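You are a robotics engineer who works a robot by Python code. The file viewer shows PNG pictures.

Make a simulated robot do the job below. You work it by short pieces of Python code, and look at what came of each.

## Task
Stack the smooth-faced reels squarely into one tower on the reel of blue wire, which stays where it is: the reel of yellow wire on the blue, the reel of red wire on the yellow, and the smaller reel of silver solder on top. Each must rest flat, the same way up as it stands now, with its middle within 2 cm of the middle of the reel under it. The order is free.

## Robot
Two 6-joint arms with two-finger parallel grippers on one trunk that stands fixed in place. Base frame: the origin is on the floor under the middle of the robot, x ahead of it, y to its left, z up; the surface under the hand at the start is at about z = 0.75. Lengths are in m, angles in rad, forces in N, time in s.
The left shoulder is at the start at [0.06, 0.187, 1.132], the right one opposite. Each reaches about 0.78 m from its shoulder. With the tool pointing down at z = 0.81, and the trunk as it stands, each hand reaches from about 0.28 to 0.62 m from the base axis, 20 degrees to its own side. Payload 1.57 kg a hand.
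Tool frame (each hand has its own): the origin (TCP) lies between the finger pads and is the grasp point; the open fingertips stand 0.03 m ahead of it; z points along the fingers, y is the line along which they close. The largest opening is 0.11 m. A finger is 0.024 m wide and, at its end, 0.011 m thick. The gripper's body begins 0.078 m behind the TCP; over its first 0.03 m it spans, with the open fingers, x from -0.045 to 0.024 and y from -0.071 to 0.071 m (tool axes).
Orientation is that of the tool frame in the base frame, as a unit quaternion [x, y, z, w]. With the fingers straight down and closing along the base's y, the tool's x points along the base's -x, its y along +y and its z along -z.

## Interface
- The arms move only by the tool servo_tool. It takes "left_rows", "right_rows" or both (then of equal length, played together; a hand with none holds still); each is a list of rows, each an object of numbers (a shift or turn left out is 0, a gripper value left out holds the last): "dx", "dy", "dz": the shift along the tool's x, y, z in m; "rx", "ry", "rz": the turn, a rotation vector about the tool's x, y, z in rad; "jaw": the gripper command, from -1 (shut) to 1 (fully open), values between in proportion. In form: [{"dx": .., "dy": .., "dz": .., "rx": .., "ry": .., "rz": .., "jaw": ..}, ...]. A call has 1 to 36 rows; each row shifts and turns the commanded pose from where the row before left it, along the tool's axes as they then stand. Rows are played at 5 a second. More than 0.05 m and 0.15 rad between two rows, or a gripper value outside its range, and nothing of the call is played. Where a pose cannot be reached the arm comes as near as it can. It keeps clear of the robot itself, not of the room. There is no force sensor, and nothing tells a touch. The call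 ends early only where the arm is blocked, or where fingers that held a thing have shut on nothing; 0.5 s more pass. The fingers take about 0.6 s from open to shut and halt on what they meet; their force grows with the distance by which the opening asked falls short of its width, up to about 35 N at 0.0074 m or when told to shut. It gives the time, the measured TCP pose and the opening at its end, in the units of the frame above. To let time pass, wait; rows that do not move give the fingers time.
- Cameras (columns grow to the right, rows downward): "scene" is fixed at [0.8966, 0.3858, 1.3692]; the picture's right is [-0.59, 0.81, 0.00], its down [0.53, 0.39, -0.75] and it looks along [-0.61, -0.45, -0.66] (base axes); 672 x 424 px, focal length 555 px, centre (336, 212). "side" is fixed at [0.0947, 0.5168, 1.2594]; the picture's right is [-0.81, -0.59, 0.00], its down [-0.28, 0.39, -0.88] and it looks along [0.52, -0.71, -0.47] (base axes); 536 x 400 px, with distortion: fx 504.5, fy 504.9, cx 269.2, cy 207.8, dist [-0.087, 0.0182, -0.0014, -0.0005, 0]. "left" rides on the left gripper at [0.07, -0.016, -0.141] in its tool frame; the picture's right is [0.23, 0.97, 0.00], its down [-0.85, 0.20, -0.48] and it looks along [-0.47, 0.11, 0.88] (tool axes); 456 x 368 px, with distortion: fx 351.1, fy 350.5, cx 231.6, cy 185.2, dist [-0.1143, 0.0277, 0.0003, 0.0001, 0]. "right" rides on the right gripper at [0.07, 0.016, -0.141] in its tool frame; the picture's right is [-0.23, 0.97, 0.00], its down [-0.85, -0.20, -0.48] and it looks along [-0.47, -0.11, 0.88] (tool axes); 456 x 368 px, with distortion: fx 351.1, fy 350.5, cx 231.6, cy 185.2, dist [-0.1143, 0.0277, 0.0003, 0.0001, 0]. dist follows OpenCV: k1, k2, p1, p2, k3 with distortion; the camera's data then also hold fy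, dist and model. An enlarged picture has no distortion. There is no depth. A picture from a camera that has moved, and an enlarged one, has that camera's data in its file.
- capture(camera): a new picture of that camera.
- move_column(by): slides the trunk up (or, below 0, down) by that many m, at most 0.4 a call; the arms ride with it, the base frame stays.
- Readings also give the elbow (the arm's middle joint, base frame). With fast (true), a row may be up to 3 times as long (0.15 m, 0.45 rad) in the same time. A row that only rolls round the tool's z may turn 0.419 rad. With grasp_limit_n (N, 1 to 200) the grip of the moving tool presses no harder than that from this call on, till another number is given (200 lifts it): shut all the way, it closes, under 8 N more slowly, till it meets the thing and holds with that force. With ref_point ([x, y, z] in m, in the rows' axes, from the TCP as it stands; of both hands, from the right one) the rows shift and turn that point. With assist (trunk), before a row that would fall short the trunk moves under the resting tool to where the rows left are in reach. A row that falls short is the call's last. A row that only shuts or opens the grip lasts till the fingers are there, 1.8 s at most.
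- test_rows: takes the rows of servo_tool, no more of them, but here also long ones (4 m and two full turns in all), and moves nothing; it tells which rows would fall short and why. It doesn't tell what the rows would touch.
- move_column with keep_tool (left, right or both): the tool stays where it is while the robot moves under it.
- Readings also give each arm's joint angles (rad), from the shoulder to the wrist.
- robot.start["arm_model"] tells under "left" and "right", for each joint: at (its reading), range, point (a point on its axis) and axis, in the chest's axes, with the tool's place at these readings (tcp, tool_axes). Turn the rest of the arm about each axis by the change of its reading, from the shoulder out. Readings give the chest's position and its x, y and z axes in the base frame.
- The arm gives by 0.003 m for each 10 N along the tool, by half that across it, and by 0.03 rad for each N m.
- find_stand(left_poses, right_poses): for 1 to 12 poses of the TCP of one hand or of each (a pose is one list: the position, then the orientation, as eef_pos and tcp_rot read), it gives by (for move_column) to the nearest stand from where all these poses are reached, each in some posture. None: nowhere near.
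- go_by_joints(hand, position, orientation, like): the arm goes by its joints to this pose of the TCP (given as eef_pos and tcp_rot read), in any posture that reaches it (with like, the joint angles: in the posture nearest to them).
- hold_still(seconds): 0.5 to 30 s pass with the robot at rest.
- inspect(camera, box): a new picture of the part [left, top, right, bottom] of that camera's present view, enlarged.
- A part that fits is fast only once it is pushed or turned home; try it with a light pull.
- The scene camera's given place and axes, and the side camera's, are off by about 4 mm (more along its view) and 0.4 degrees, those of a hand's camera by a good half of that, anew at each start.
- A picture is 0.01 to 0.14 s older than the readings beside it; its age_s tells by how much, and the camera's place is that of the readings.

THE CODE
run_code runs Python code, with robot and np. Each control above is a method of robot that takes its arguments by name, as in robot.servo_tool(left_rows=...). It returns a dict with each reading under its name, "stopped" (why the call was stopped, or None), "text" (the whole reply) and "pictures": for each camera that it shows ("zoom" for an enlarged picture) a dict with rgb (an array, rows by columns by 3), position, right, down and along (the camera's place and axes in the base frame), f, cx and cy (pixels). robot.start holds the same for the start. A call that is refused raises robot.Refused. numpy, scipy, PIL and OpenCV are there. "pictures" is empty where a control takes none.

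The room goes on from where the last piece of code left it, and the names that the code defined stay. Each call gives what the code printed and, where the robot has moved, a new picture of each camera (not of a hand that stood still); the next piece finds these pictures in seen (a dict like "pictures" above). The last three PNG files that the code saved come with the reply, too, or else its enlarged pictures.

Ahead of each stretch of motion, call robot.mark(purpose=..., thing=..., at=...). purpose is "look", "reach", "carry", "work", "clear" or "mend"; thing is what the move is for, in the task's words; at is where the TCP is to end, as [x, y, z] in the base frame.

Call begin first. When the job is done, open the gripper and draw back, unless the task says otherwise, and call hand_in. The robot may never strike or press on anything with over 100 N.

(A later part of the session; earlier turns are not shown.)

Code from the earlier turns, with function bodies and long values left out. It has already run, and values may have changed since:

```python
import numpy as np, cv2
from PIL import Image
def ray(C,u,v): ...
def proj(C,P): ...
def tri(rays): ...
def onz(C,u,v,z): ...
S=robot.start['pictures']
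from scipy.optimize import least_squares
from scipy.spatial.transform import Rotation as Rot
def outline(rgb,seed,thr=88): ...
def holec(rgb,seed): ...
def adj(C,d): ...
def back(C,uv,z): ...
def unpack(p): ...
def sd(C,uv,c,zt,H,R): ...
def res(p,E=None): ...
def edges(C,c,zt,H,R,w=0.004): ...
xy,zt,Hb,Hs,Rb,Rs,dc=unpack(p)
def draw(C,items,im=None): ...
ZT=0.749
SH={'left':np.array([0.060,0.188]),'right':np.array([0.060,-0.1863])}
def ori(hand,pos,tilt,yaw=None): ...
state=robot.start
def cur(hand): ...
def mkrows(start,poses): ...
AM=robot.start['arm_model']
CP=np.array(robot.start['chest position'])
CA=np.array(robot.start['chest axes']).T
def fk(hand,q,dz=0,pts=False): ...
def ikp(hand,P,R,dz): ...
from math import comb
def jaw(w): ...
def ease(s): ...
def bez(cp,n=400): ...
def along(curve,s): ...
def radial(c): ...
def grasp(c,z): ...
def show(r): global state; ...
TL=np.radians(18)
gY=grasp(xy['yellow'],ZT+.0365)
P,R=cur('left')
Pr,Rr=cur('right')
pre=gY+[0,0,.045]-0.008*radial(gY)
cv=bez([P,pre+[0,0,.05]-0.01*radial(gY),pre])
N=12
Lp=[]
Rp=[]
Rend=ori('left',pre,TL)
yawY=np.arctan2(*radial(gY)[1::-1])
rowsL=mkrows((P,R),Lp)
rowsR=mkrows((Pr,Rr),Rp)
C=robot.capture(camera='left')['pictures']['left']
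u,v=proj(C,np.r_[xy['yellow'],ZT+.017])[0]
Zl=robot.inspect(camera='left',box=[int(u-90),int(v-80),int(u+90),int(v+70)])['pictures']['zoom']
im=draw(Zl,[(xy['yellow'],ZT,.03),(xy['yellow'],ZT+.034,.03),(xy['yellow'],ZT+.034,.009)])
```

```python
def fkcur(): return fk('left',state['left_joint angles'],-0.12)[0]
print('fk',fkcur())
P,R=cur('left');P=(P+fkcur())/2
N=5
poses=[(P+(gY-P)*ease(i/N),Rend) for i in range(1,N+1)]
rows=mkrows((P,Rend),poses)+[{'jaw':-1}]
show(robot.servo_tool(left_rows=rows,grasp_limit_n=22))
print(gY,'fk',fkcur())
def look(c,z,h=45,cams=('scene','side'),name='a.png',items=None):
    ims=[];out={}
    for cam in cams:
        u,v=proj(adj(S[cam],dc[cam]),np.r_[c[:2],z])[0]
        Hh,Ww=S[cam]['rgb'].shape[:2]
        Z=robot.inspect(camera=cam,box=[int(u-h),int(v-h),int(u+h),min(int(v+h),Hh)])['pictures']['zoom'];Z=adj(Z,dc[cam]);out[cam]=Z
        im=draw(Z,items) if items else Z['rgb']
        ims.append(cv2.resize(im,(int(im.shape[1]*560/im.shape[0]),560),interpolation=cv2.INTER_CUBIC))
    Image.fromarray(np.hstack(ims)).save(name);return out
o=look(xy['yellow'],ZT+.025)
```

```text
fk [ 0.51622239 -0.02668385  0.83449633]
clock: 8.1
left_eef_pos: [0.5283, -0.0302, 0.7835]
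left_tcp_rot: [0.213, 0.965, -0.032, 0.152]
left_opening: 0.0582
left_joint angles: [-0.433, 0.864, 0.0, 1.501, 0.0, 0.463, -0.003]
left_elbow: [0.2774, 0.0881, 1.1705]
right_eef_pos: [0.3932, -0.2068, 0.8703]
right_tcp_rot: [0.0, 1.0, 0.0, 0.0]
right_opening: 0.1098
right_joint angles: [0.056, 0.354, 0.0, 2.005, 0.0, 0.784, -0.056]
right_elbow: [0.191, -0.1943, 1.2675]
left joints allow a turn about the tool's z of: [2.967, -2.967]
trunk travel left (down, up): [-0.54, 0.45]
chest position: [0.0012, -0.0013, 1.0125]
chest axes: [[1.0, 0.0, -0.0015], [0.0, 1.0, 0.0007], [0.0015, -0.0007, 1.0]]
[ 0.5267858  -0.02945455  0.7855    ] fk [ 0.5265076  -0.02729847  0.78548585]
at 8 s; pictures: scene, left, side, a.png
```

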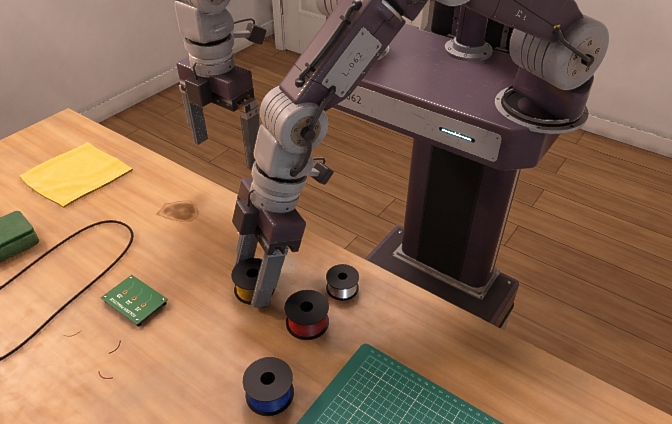

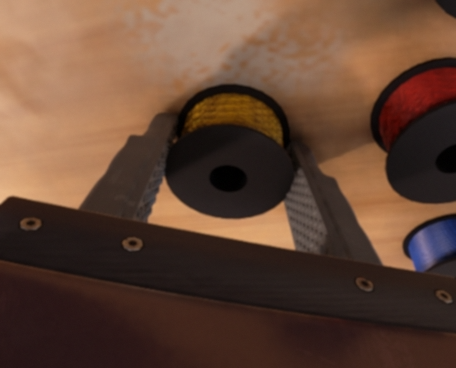

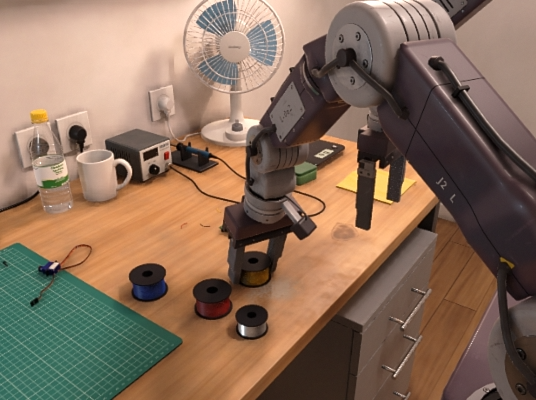

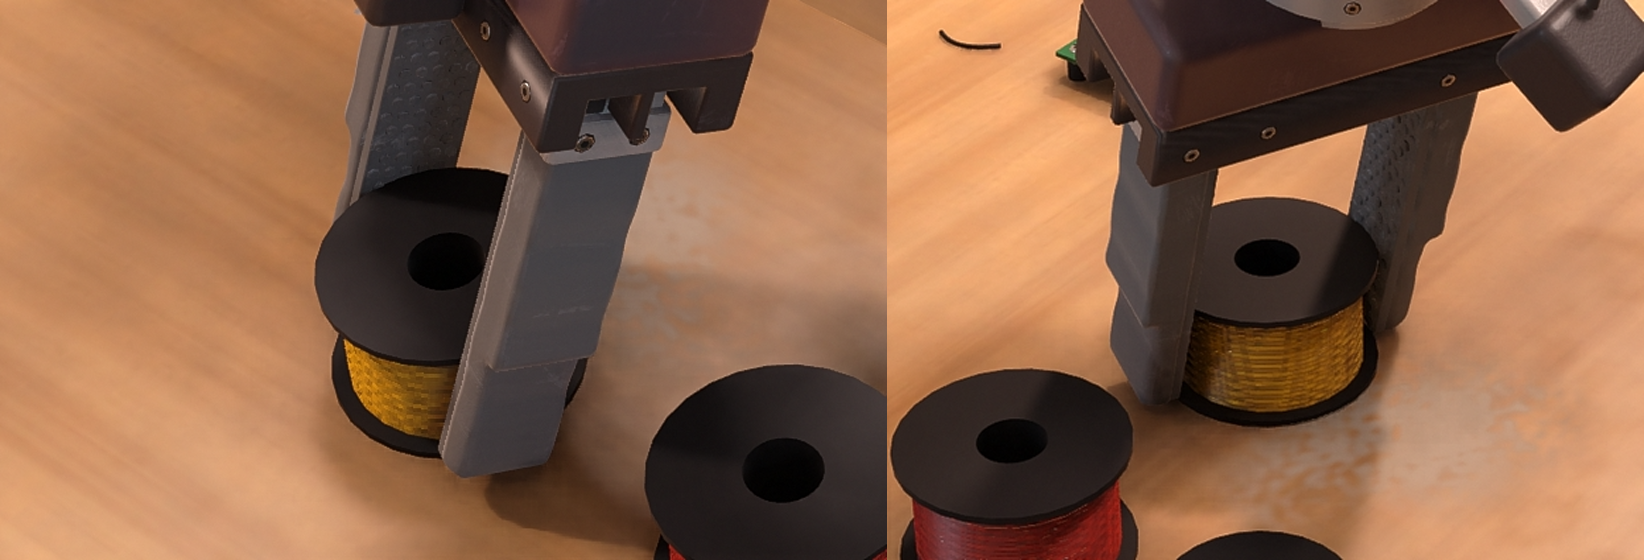

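```python
def now():
    P,R=cur('left');return P,R
def arc(P,Q,zc,n=200):
    # rise, cross at about zc, come down, with rounded corners
    from scipy.interpolate import BSpline
    A=np.r_[P[:2],zc];B=np.r_[Q[:2],zc]
    cp=np.array([P,(P+A)/2,A,(A+B)/2,B,(B+Q)/2,Q]);k=3
    t=np.r_[[0]*k,np.linspace(0,1,len(cp)-k+1),[1]*k]
    return BSpline(t,cp,k)(np.linspace(0,1,n))
def play(rows,**kw):
    t=robot.test_rows(left_rows=rows)['text']
    assert 'every row is in reach' in t,t
    show(robot.servo_tool(left_rows=rows,**kw))
P,R=now();gripz=P[2]
pY=grasp(xy['blue'],gripz+.034)
Q=pY+[0,0,.012]
cv=arc(P,Q,gripz+.066);N=12
poses=[(w,ori('left',w,TL)) for w in [along(cv,ease(i/N)) for i in range(1,N+1)]]
print(np.array([q[0] for q in poses]).round(3))
robot.mark(purpose='carry',thing='reel of yellow wire',at=pY.tolist())
play(mkrows((P,R),poses))
print(Q,'fk',fkcur())
o=look(xy['blue'],ZT+.045,items=[(xy['blue'],ZT+.034,.03),(xy['blue'],ZT+.046,.03),(xy['blue'],ZT+.08,.03),(xy['blue'],ZT+.08,.009)])
```

```text
[[ 0.528 -0.03   0.788]
 [ 0.528 -0.03   0.801]
 [ 0.529 -0.029  0.82 ]
 [ 0.537 -0.02   0.84 ]
 [ 0.554 -0.001  0.848]
 [ 0.573  0.021  0.849]
 [ 0.592  0.043  0.849]
 [ 0.61   0.064  0.849]
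 [ 0.626  0.082  0.848]
 [ 0.638  0.096  0.845]
 [ 0.642  0.101  0.834]
 [ 0.642  0.101  0.83 ]]
clock: 11.0
left_eef_pos: [0.6443, 0.1021, 0.8298]
left_tcp_rot: [0.074, 0.985, -0.014, 0.157]
left_opening: 0.0584
left_joint angles: [-0.14, 1.061, 0.0, 0.881, 0.01, 0.88, -0.014]
left_elbow: [0.3229, 0.1533, 1.1224]
right_eef_pos: [0.3917, -0.2069, 0.8691]
right_tcp_rot: [0.0, 1.0, 0.0, 0.0]
right_opening: 0.1098
right_joint angles: [0.056, 0.351, 0.0, 2.007, 0.0, 0.784, -0.056]
right_elbow: [0.191, -0.1943, 1.2675]
left joints allow a turn about the tool's z of: [2.967, -2.967]
trunk travel left (down, up): [-0.54, 0.45]
chest position: [0.0018, -0.0, 1.0107]
chest axes: [[1.0, 0.0, -0.0018], [0.0, 1.0, 0.0003], [0.0018, -0.0003, 1.0]]
[0.642289   0.10098638 0.8295    ] fk [0.64242139 0.10432595 0.83193287]
at 11 s; pictures: scene, left, side, a.png
```

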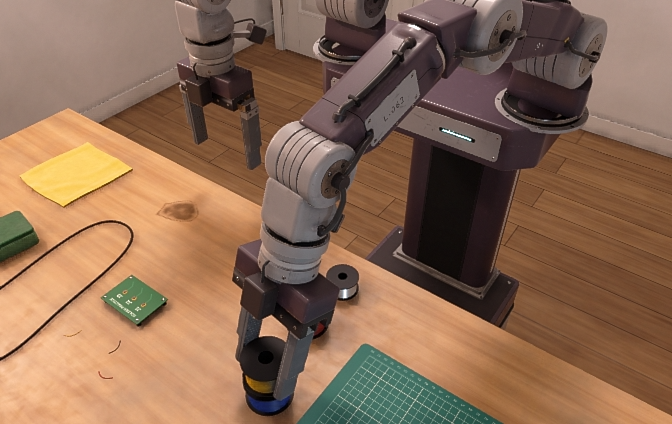

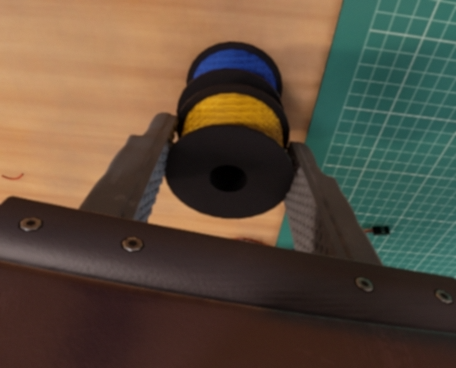

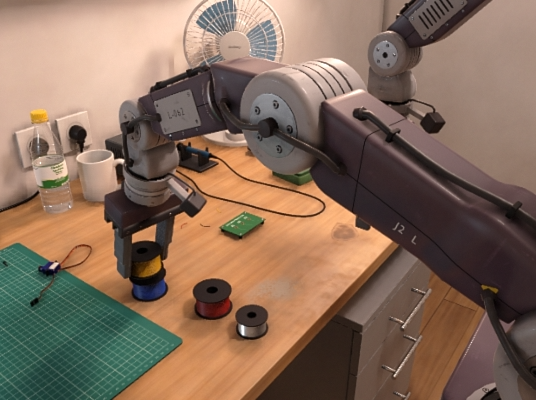

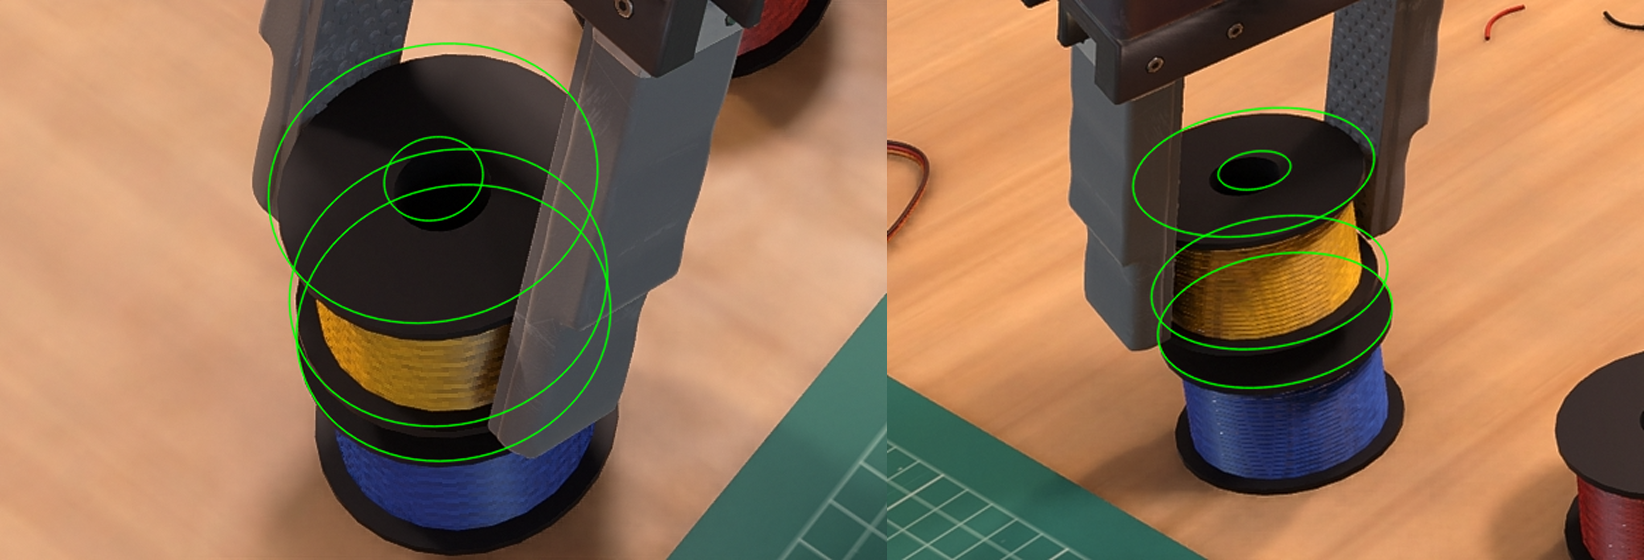

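```python
def mos2z(o,a,b):
    A=o['scene']['rgb'].shape;B=o['side']['rgb'].shape
    w=int(A[1]*560/A[0])
    return (np.array(a)+.5)*A[0]/560-.5,(np.array([b[0]-w,b[1]])+.5)*B[0]/560-.5
def top(o,a,b):
    a,b=mos2z(o,a,b);p,e=tri([ray(o['scene'],*a),ray(o['side'],*b)]);return p,e
pt,e=top(o,(442,189),(1246,176));print(pt,e,pt-np.r_[xy['blue'],ZT+.068])
```

```text
[0.64578665 0.10304408 0.82820437] [np.float64(1.3274788546197364e-05), np.float64(1.3274788546100394e-05)] [0.0005306  0.00250108 0.01120437]
at 11 s; pictures: none, as the robot has not moved
```

```python
def lower(d,N=4):
    P,R=now();d=np.array(d)
    poses=[(P+np.r_[d[:2]*ease(i/(N-1)),d[2]*ease(i/N)],R) for i in range(1,N+1)]
    play(mkrows((P,R),poses))
lower([-.0005,-.0025,-.0116])
o=look(xy['blue'],ZT+.045,items=[(xy['blue'],ZT,.03),(xy['blue'],ZT+.068,.03),(xy['blue'],ZT+.068,.009)])
```

```text
clock: 12.4
left_eef_pos: [0.6429, 0.0993, 0.8184]
left_tcp_rot: [0.074, 0.985, -0.014, 0.157]
left_opening: 0.0584
left_joint angles: [-0.147, 1.073, 0.0, 0.902, 0.009, 0.846, -0.007]
left_elbow: [0.326, 0.1494, 1.1166]
right_eef_pos: [0.3919, -0.207, 0.869]
right_tcp_rot: [0.0, 1.0, 0.0, 0.0]
right_opening: 0.1098
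right_joint angles: [0.056, 0.353, 0.0, 2.007, 0.0, 0.784, -0.056]
right_elbow: [0.191, -0.1943, 1.2675]
left joints allow a turn about the tool's z of: [2.967, -2.967]
trunk travel left (down, up): [-0.54, 0.45]
chest position: [0.0019, -0.0, 1.0107]
chest axes: [[1.0, 0.0, -0.002], [0.0, 1.0, 0.0003], [0.002, -0.0003, 1.0]]
at 12 s; pictures: scene, left, side, a.png
```

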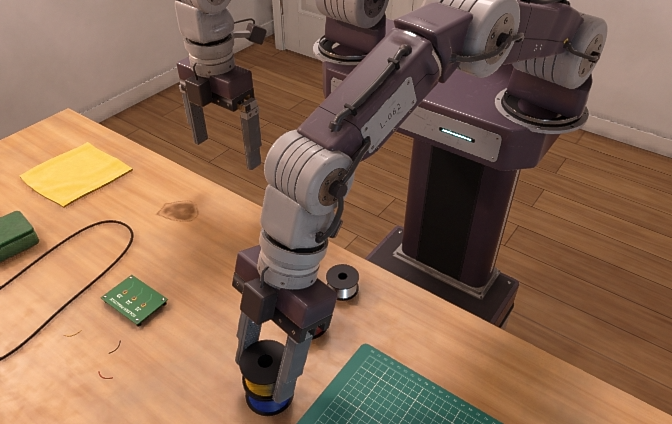

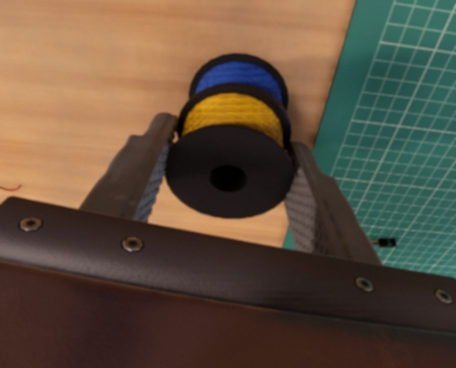

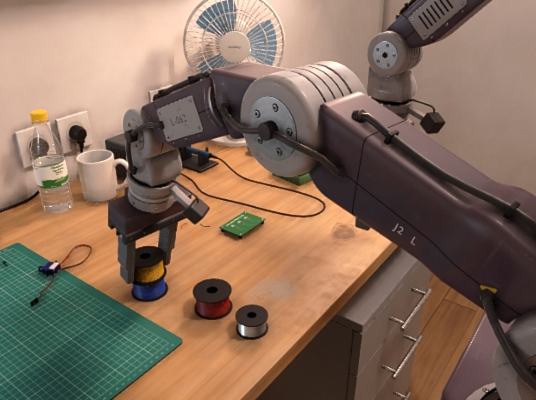

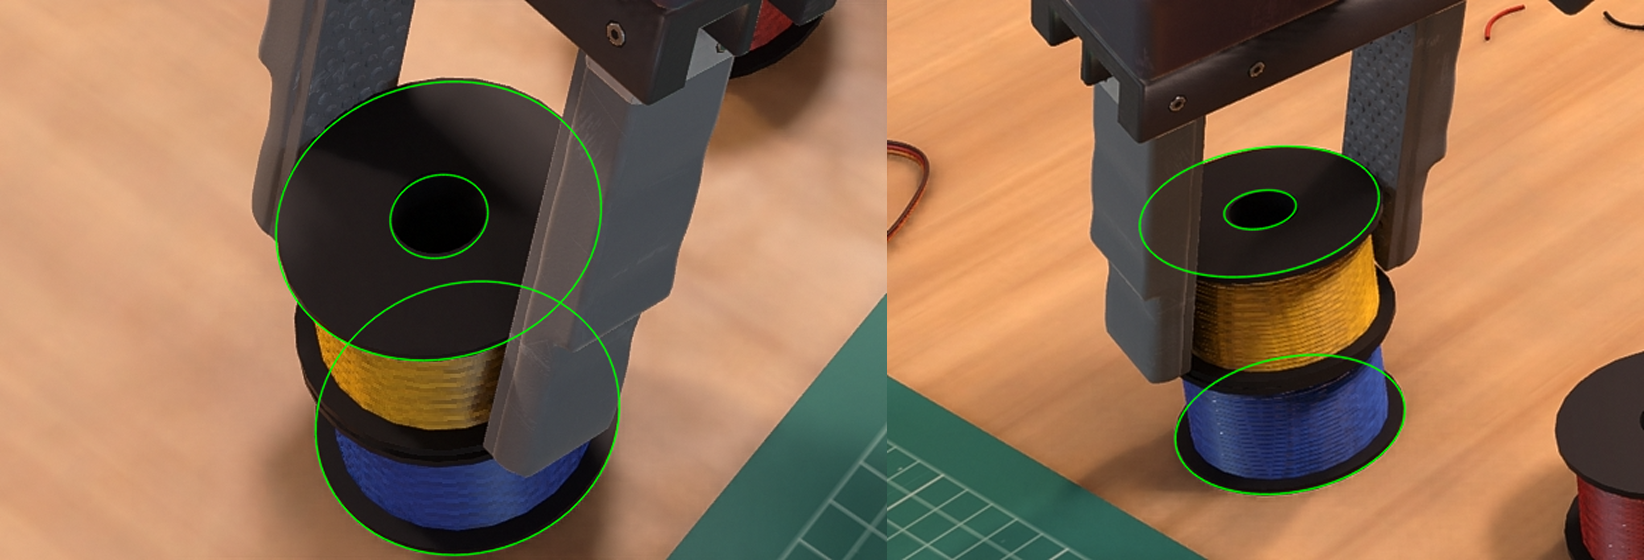

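```python
def clearance(poses,w,reels):
    xs=np.linspace(-.012,.012,5);zs=np.linspace(-.07,.03,21)
    F=np.array([[x,s*(w/2+y),z] for x in xs for z in zs for s in(-1,1) for y in(0,.008,.016)])
    out=[]
    for q in poses:
        W=q[0]+F@q[1].T;m=9
        for c,zt_,r in reels:
            a=np.linalg.norm(W[:,:2]-c,axis=1)-r;b=W[:,2]-zt_
            m=min(m,np.where((a>0)&(b>0),np.hypot(a,b),np.maximum(a,b)).min())
        out.append(m)
    return np.round(out,3)
P,R=now()
gR=grasp(xy['red'],.7845)
up=P+[0,0,.05]-.02*radial(P)
from scipy.interpolate import BSpline
def spl(cp,n=300):
    cp=np.array(cp);k=3;t=np.r_[[0]*k,np.linspace(0,1,len(cp)-k+1),[1]*k]
    return BSpline(t,cp,k)(np.linspace(0,1,n))
cv=spl([P,(P+up)/2,up,np.r_[gR[:2],.865],np.r_[gR[:2],.825],gR]);N=11
poses=[(w,ori('left',w,TL)) for w in [along(cv,ease(i/N)) for i in range(1,N+1)]]
fine=[(w,ori('left',w,TL)) for w in cv[::8]]
cl=clearance(fine,.084,[(xy['blue'],ZT+.068,.03),(xy['red'],ZT+.034,.03),(xy['silver'],ZT+.026,.024)])
print(np.array([q[0] for q in poses]).round(3),cl)
assert cl.min()>.008
robot.mark(purpose='clear',thing='reel of yellow wire',at=P.tolist())
show(robot.servo_tool(left_rows=[{'jaw':jaw(.084)}]))
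assert state['left_opening']>.08
robot.mark(purpose='reach',thing='reel of red wire',at=gR.tolist())
play(mkrows((P,R),poses))
print(gR)
o=look(xy['red'],ZT+.025,items=[(xy['red'],ZT+.034,.03)])
o=look(xy['blue'],ZT+.045,name='b.png',items=[(xy['blue'],ZT,.03),(xy['blue'],ZT+.068,.03),(xy['blue'],ZT+.068,.009)])
```

```text
[[0.641 0.1   0.823]
 [0.636 0.1   0.835]
 [0.626 0.1   0.851]
 [0.606 0.096 0.863]
 [0.581 0.088 0.865]
 [0.555 0.08  0.86 ]
 [0.535 0.073 0.845]
 [0.53  0.071 0.822]
 [0.529 0.071 0.802]
 [0.529 0.071 0.789]
 [0.529 0.071 0.784]] [0.01  0.01  0.01  0.01  0.01  0.01  0.01  0.011 0.012 0.014 0.015 0.017
 0.019 0.02  0.022 0.023 0.024 0.026 0.027 0.029 0.031 0.034 0.036 0.039
 0.042 0.04  0.038 0.035 0.032 0.028 0.024 0.02  0.016 0.013 0.012 0.012
 0.012 0.012]
clock: 12.9
left_eef_pos: [0.6425, 0.0993, 0.8185]
left_tcp_rot: [0.074, 0.985, -0.013, 0.156]
left_opening: 0.0843
left_joint angles: [-0.147, 1.073, 0.0, 0.904, 0.007, 0.848, -0.007]
left_elbow: [0.326, 0.1494, 1.1166]
right_eef_pos: [0.3917, -0.207, 0.8691]
right_tcp_rot: [0.0, 1.0, 0.0, 0.0]
right_opening: 0.1098
right_joint angles: [0.056, 0.353, 0.0, 2.007, 0.0, 0.784, -0.056]
right_elbow: [0.191, -0.1943, 1.2675]
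left joints allow a turn about the tool's z of: [2.967, -2.967]
trunk travel left (down, up): [-0.54, 0.45]
chest position: [0.0017, -0.0, 1.0107]
chest axes: [[1.0, 0.0, -0.0018], [0.0, 1.0, 0.0003], [0.0018, -0.0003, 1.0]]
clock: 15.6
left_eef_pos: [0.5288, 0.0722, 0.7835]
left_tcp_rot: [0.12, 0.98, -0.018, 0.157]
left_opening: 0.0843
left_joint angles: [-0.243, 0.775, 0.0, 1.702, -0.003, 0.347, 0.002]
left_elbow: [0.2772, 0.1365, 1.1898]
right_eef_pos: [0.3917, -0.2071, 0.869]
right_tcp_rot: [0.0, 1.0, 0.0, 0.0]
right_opening: 0.1098
right_joint angles: [0.056, 0.353, 0.0, 2.005, 0.0, 0.784, -0.056]
right_elbow: [0.191, -0.1943, 1.2675]
left joints allow a turn about the tool's z of: [2.967, -2.967]
trunk travel left (down, up): [-0.54, 0.45]
chest position: [0.0014, -0.0001, 1.0107]
chest axes: [[1.0, 0.0, -0.0015], [0.0, 1.0, 0.0004], [0.0015, -0.0004, 1.0]]
[0.52940246 0.07108856 0.7845    ]
at 16 s; pictures: scene, left, side, a.png, b.png
```

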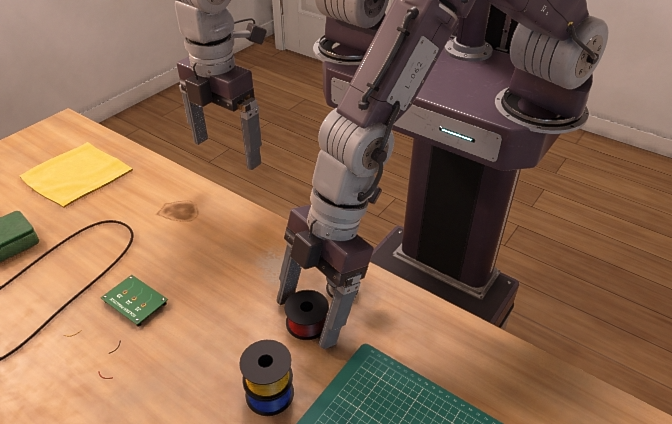

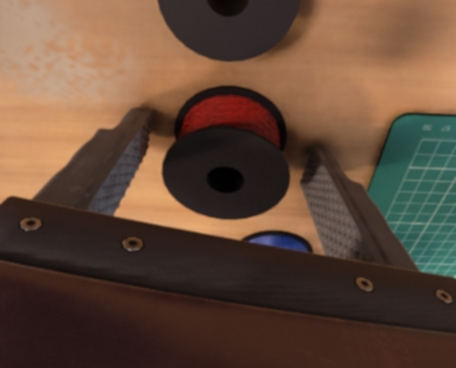

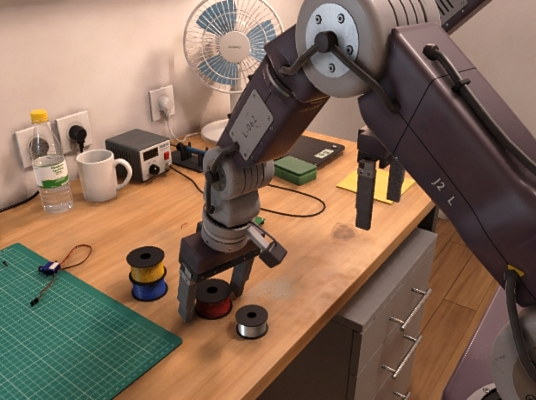

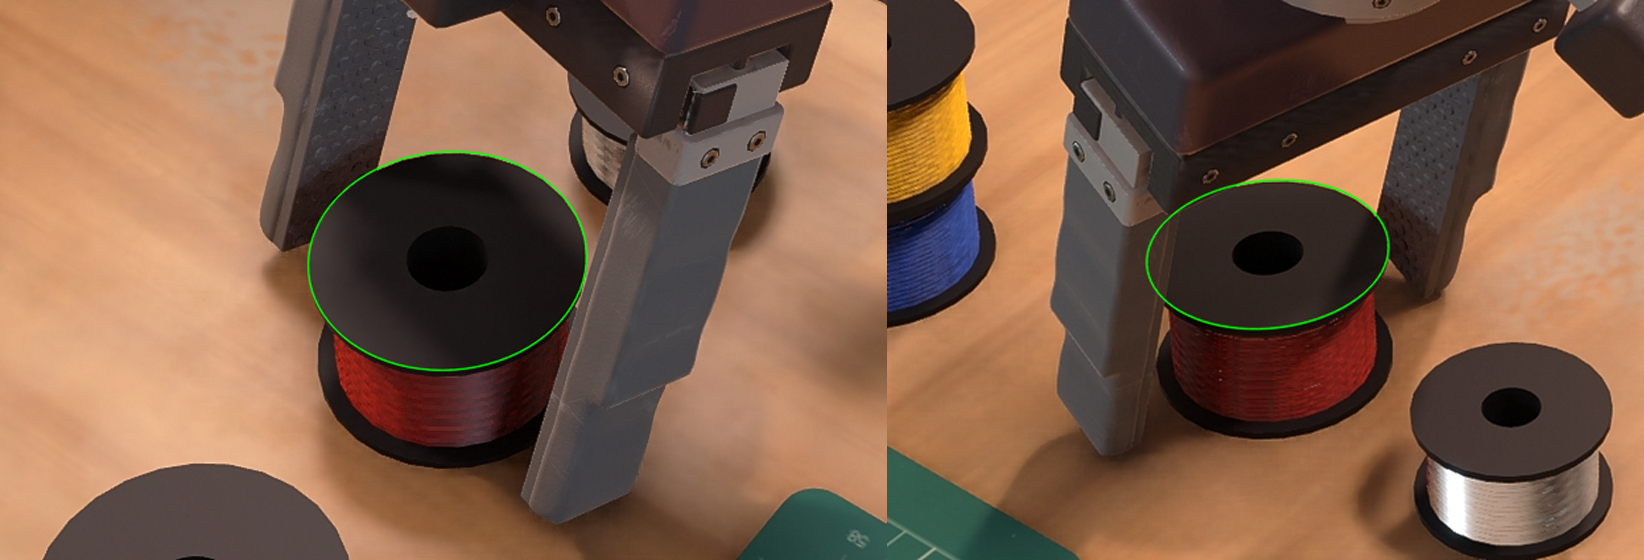

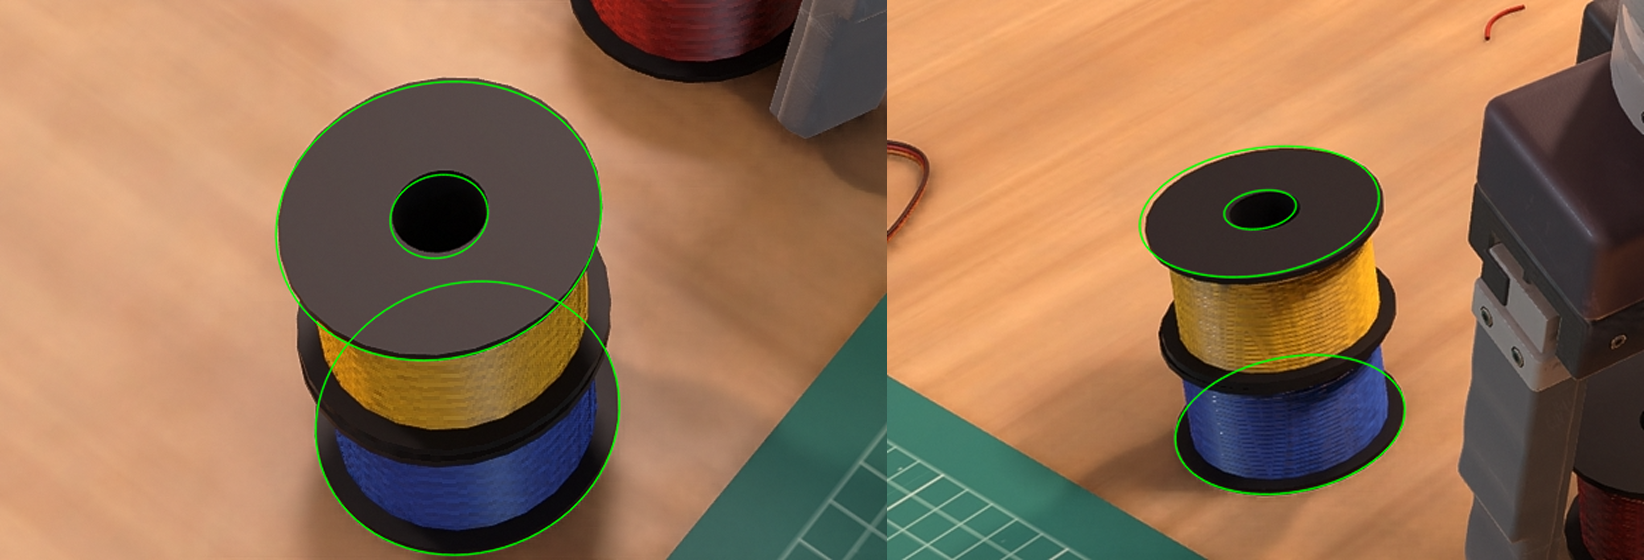

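```python
show(robot.servo_tool(left_rows=[{'jaw':-1}]))
assert .055<state['left_opening']<.062
P,R=now();gripz=P[2]
pR=np.array([.6422,.0995,gripz+.068]);Q=pR+[0,0,.012]
zc=pR[2]+.034
cv=spl([P,P+[0,0,.04],np.r_[P[:2]+.1*(Q-P)[:2],zc],np.r_[(P+Q)[:2]/2,zc],np.r_[Q[:2],zc],Q]);N=11
poses=[(w,ori('left',w,TL)) for w in [along(cv,ease(i/N)) for i in range(1,N+1)]]
for q in poses: print(q[0].round(3),'gap side/up',round(np.linalg.norm(q[0][:2]-pR[:2])-.06,3),round(q[0][2]-pR[2],3))
robot.mark(purpose='carry',thing='reel of red wire',at=pR.tolist())
play(mkrows((P,R),poses))
o=look(xy['blue'],ZT+.07,h=55,items=[(xy['blue'],ZT+.114,.03)])
```

```text
clock: 17.2
left_eef_pos: [0.5293, 0.0727, 0.7831]
left_tcp_rot: [0.119, 0.981, -0.018, 0.154]
left_opening: 0.0593
left_joint angles: [-0.241, 0.778, 0.0, 1.689, -0.003, 0.361, 0.002]
left_elbow: [0.2773, 0.1353, 1.1925]
right_eef_pos: [0.3918, -0.207, 0.869]
right_tcp_rot: [0.0, 1.0, 0.0, 0.0]
right_opening: 0.1098
right_joint angles: [0.056, 0.353, 0.0, 2.005, 0.0, 0.784, -0.056]
right_elbow: [0.191, -0.1943, 1.2675]
left joints allow a turn about the tool's z of: [2.967, -2.967]
trunk travel left (down, up): [-0.54, 0.45]
chest position: [0.0015, -0.0001, 1.0107]
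chest axes: [[1.0, 0.0, -0.0016], [0.0, 1.0, 0.0004], [0.0016, -0.0004, 1.0]]
[0.529 0.073 0.788] gap side/up 0.056 -0.063
[0.53  0.073 0.801] gap side/up 0.056 -0.05
[0.531 0.073 0.82 ] gap side/up 0.054 -0.031
[0.535 0.074 0.844] gap side/up 0.05 -0.007
[0.545 0.076 0.869] gap side/up 0.04 0.018
[0.567 0.082 0.884] gap side/up 0.017 0.033
[0.593 0.088 0.885] gap side/up -0.01 0.034
[0.617 0.093 0.884] gap side/up -0.034 0.033
[0.635 0.098 0.878] gap side/up -0.052 0.027
[0.642 0.099 0.868] gap side/up -0.059 0.017
[0.642 0.1   0.863] gap side/up -0.06 0.012
clock: 19.8
left_eef_pos: [0.6403, 0.0996, 0.8646]
left_tcp_rot: [0.078, 0.984, -0.013, 0.159]
left_opening: 0.0593
left_joint angles: [-0.148, 1.009, 0.0, 0.852, 0.005, 0.96, -0.01]
left_elbow: [0.3146, 0.1485, 1.1356]
right_eef_pos: [0.3917, -0.207, 0.8691]
right_tcp_rot: [0.0, 1.0, 0.0, 0.0]
right_opening: 0.1098
right_joint angles: [0.058, 0.351, 0.0, 2.007, 0.0, 0.784, -0.056]
right_elbow: [0.191, -0.1943, 1.2675]
left joints allow a turn about the tool's z of: [2.967, -2.967]
trunk travel left (down, up): [-0.54, 0.45]
chest position: [0.0017, -0.0, 1.0107]
chest axes: [[1.0, 0.0, -0.0018], [0.0, 1.0, 0.0003], [0.0018, -0.0003, 1.0]]
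at 20 s; pictures: scene, left, side, a.png
```

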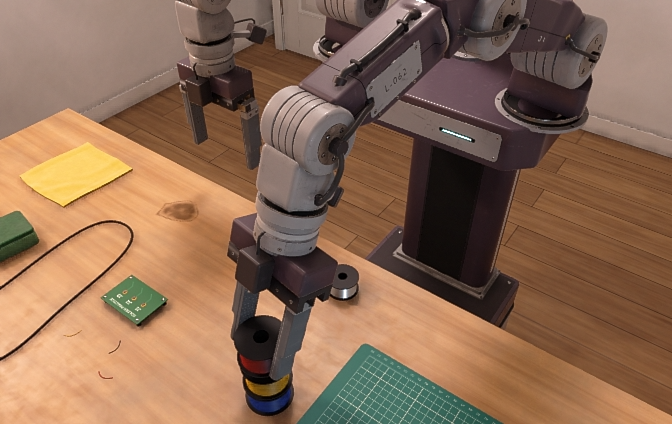

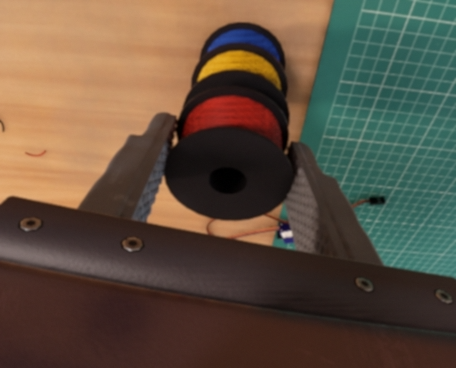

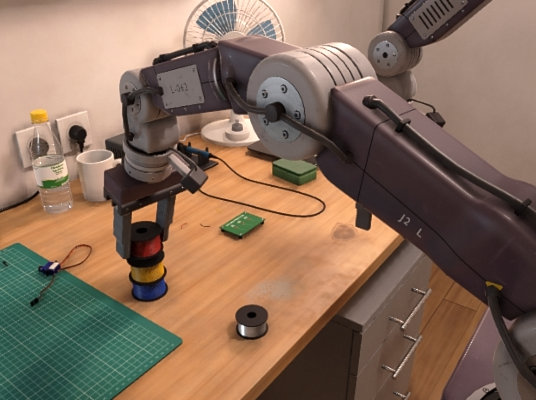

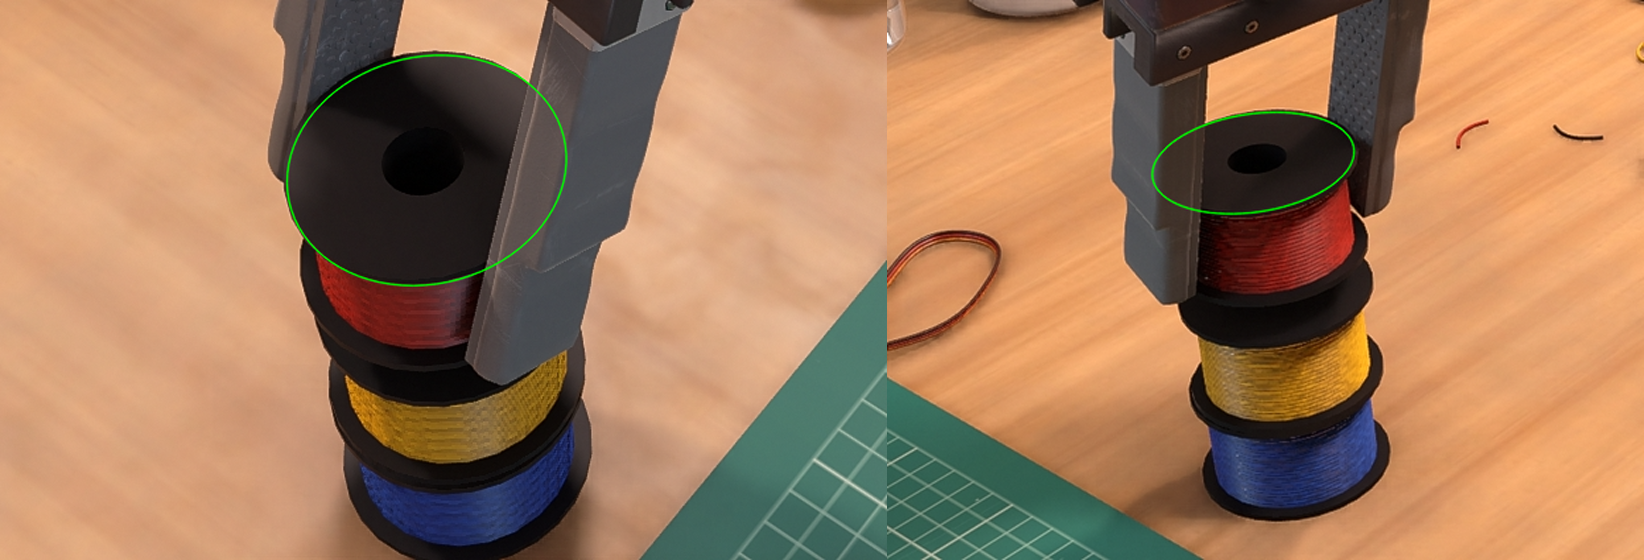

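```python
pt,e=top(o,(422.5,161),(1257,158.5));off=pt-np.r_[xy['blue']-[.0005,0],ZT+.102];print(off,e)
assert np.abs(off[:2]).max()<.004 and .010<off[2]<.016
lower(-off-[0,0,.0005])
o=look(xy['blue'],ZT+.065,h=55,items=[(xy['blue'],ZT+.102,.03),(xy['blue'],ZT+.102,.009)])
```

```text
[ 0.00040897 -0.00124405  0.01233772] [np.float64(0.0001219630093422542), np.float64(0.00012196300934206981)]
clock: 20.9
left_eef_pos: [0.642, 0.0996, 0.851]
left_tcp_rot: [0.078, 0.984, -0.013, 0.159]
left_opening: 0.0593
left_joint angles: [-0.147, 1.021, 0.0, 0.876, 0.005, 0.923, -0.014]
left_elbow: [0.3159, 0.1491, 1.13]
right_eef_pos: [0.3918, -0.2069, 0.8691]
right_tcp_rot: [0.0, 1.0, 0.0, 0.0]
right_opening: 0.1098
right_joint angles: [0.056, 0.353, 0.0, 2.007, 0.0, 0.784, -0.056]
right_elbow: [0.191, -0.1943, 1.2675]
left joints allow a turn about the tool's z of: [2.967, -2.967]
trunk travel left (down, up): [-0.54, 0.45]
chest position: [0.0018, -0.0, 1.0107]
chest axes: [[1.0, 0.0, -0.0018], [0.0, 1.0, 0.0003], [0.0018, -0.0003, 1.0]]
at 21 s; pictures: scene, left, side, a.png
```

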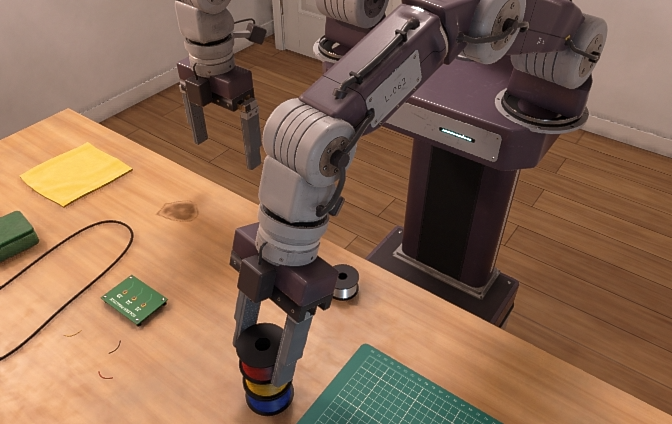

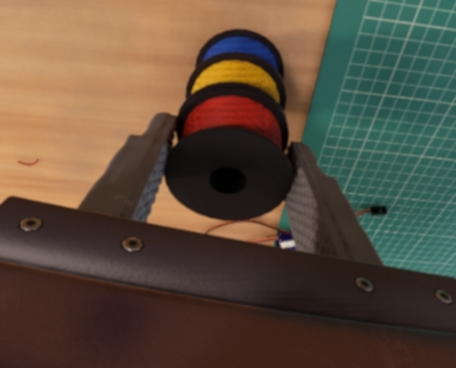

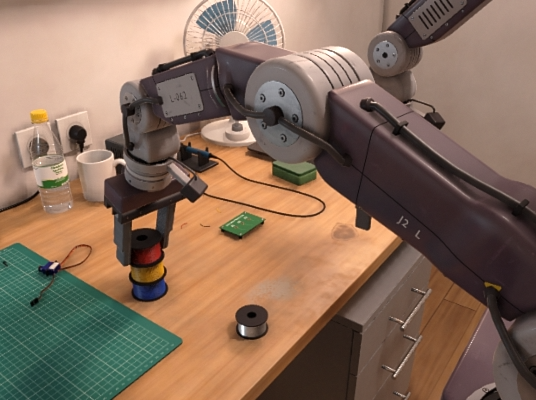

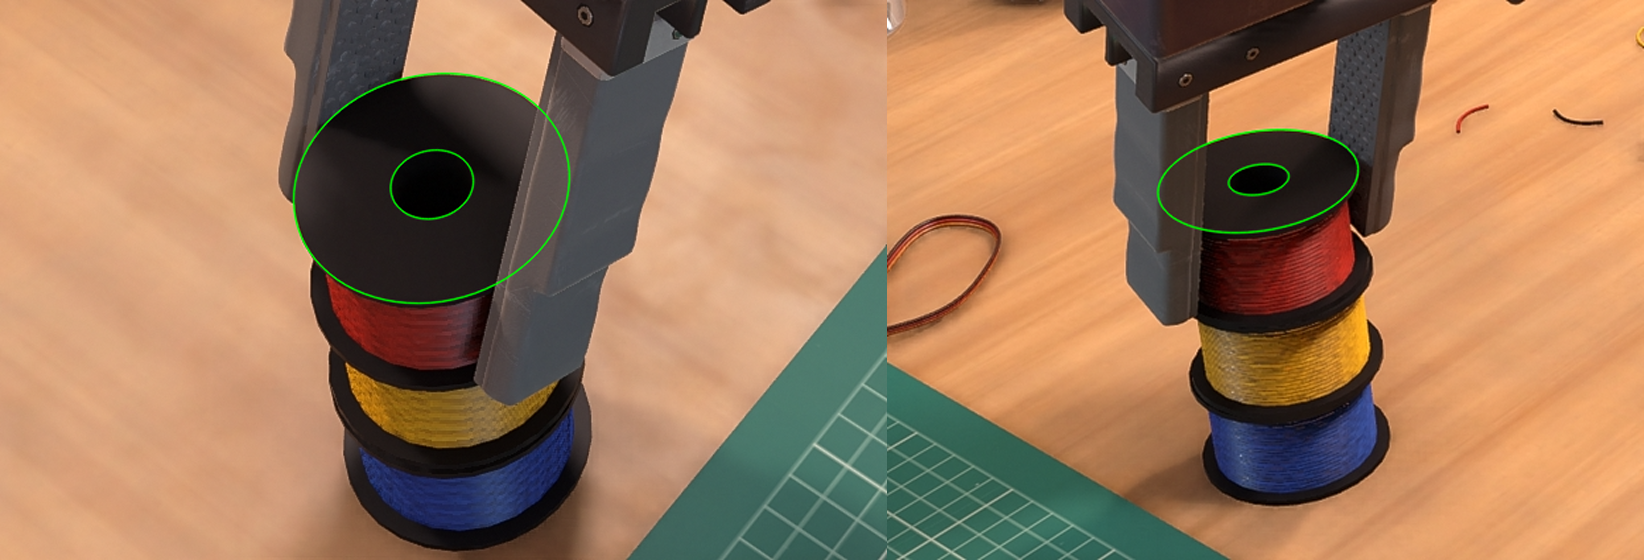

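```python
TS=np.radians(17)
P,R=now()
gS=grasp(xy['silver'],.7852)-.002*radial(xy['silver'])
up=P+[0,0,.042]-.025*radial(P)
cv=spl([P,(P+up)/2,up,np.r_[(P+gS)[:2]/2,.89],np.r_[gS[:2],.855],np.r_[gS[:2],.82],gS]);N=12
poses=[]
for i in range(1,N+1):
    s=ease(i/N);w=along(cv,s);poses.append((w,ori('left',w,TL+(TS-TL)*s)))
fine=[(w,ori('left',w,TL)) for w in cv[::8]]
cl=clearance(fine,.084,[(xy['blue'],ZT+.102,.03),(xy['silver'],ZT+.026,.024)])
print(np.array([q[0] for q in poses]).round(3),cl.min())
assert cl.min()>.008
def carryS(P):
    pS=np.r_[xy['blue']-[.0005,0],P[2]+.102]-.005*radial(xy['blue']);Q=pS+[0,0,.012];zc=pS[2]+.03
    cv=spl([P,P+[0,0,.05],np.r_[P[:2]+.22*(Q-P)[:2],zc],np.r_[P[:2]+.65*(Q-P)[:2],zc],np.r_[Q[:2],zc],Q]);N=13
    return pS,[(w,ori('left',w,TS)) for w in [along(cv,ease(i/N)) for i in range(1,N+1)]]
t=robot.test_rows(left_rows=mkrows((P,R),poses+carryS(gS)[1]))['text'];print(t)
assert 'every row is in reach' in t
robot.mark(purpose='clear',thing='reel of red wire',at=P.tolist())
show(robot.servo_tool(left_rows=[{'jaw':jaw(.084)}]))
assert state['left_opening']>.08
robot.mark(purpose='reach',thing='reel of silver solder',at=gS.tolist())
play(mkrows((P,R),poses))
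print(gS)
o=look(xy['silver'],ZT+.025,items=[(xy['silver'],ZT+.026,.024)])
o=look(xy['blue'],ZT+.06,h=55,name='b.png',items=[(xy['blue'],ZT+.102,.03),(xy['blue'],ZT+.102,.009)])
```

```text
[[0.639 0.1   0.856]
 [0.631 0.101 0.868]
 [0.616 0.101 0.884]
 [0.588 0.097 0.89 ]
 [0.557 0.091 0.888]
 [0.524 0.085 0.88 ]
 [0.492 0.08  0.869]
 [0.465 0.077 0.852]
 [0.451 0.075 0.828]
 [0.449 0.075 0.806]
 [0.449 0.075 0.791]
 [0.449 0.075 0.785]] 0.01
every row is in reach
clock: 21.4
left_eef_pos: [0.6406, 0.1008, 0.85]
left_tcp_rot: [0.077, 0.984, -0.013, 0.158]
left_opening: 0.0842
left_joint angles: [-0.147, 1.021, 0.0, 0.878, 0.005, 0.922, -0.014]
left_elbow: [0.3206, 0.1506, 1.1345]
right_eef_pos: [0.3919, -0.2069, 0.8689]
right_tcp_rot: [0.0, 1.0, 0.0, 0.0]
right_opening: 0.1098
right_joint angles: [0.056, 0.353, 0.0, 2.005, 0.0, 0.784, -0.056]
right_elbow: [0.191, -0.1943, 1.2675]
left joints allow a turn about the tool's z of: [2.967, -2.967]
trunk travel left (down, up): [-0.54, 0.45]
chest position: [0.0018, -0.0, 1.0107]
chest axes: [[1.0, 0.0, -0.0019], [0.0, 1.0, 0.0003], [0.0019, -0.0003, 1.0]]
clock: 24.3
left_eef_pos: [0.4486, 0.075, 0.7857]
left_tcp_rot: [0.136, 0.98, -0.019, 0.144]
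left_opening: 0.0842
left_joint angles: [-0.286, 0.604, 0.0, 2.07, -0.028, 0.175, 0.037]
left_elbow: [0.2407, 0.1339, 1.2286]
right_eef_pos: [0.3917, -0.207, 0.8691]
right_tcp_rot: [0.0, 1.0, 0.0, 0.0]
right_opening: 0.1098
right_joint angles: [0.056, 0.354, 0.0, 2.004, 0.0, 0.784, -0.056]
right_elbow: [0.191, -0.1943, 1.2675]
left joints allow a turn about the tool's z of: [2.967, -2.967]
trunk travel left (down, up): [-0.54, 0.45]
chest position: [0.0014, -0.0007, 1.0115]
chest axes: [[1.0, 0.0, -0.0012], [0.0, 1.0, 0.0004], [0.0012, -0.0004, 1.0]]
[0.44857143 0.07467394 0.7852    ]
at 24 s; pictures: scene, left, side, a.png, b.png
```

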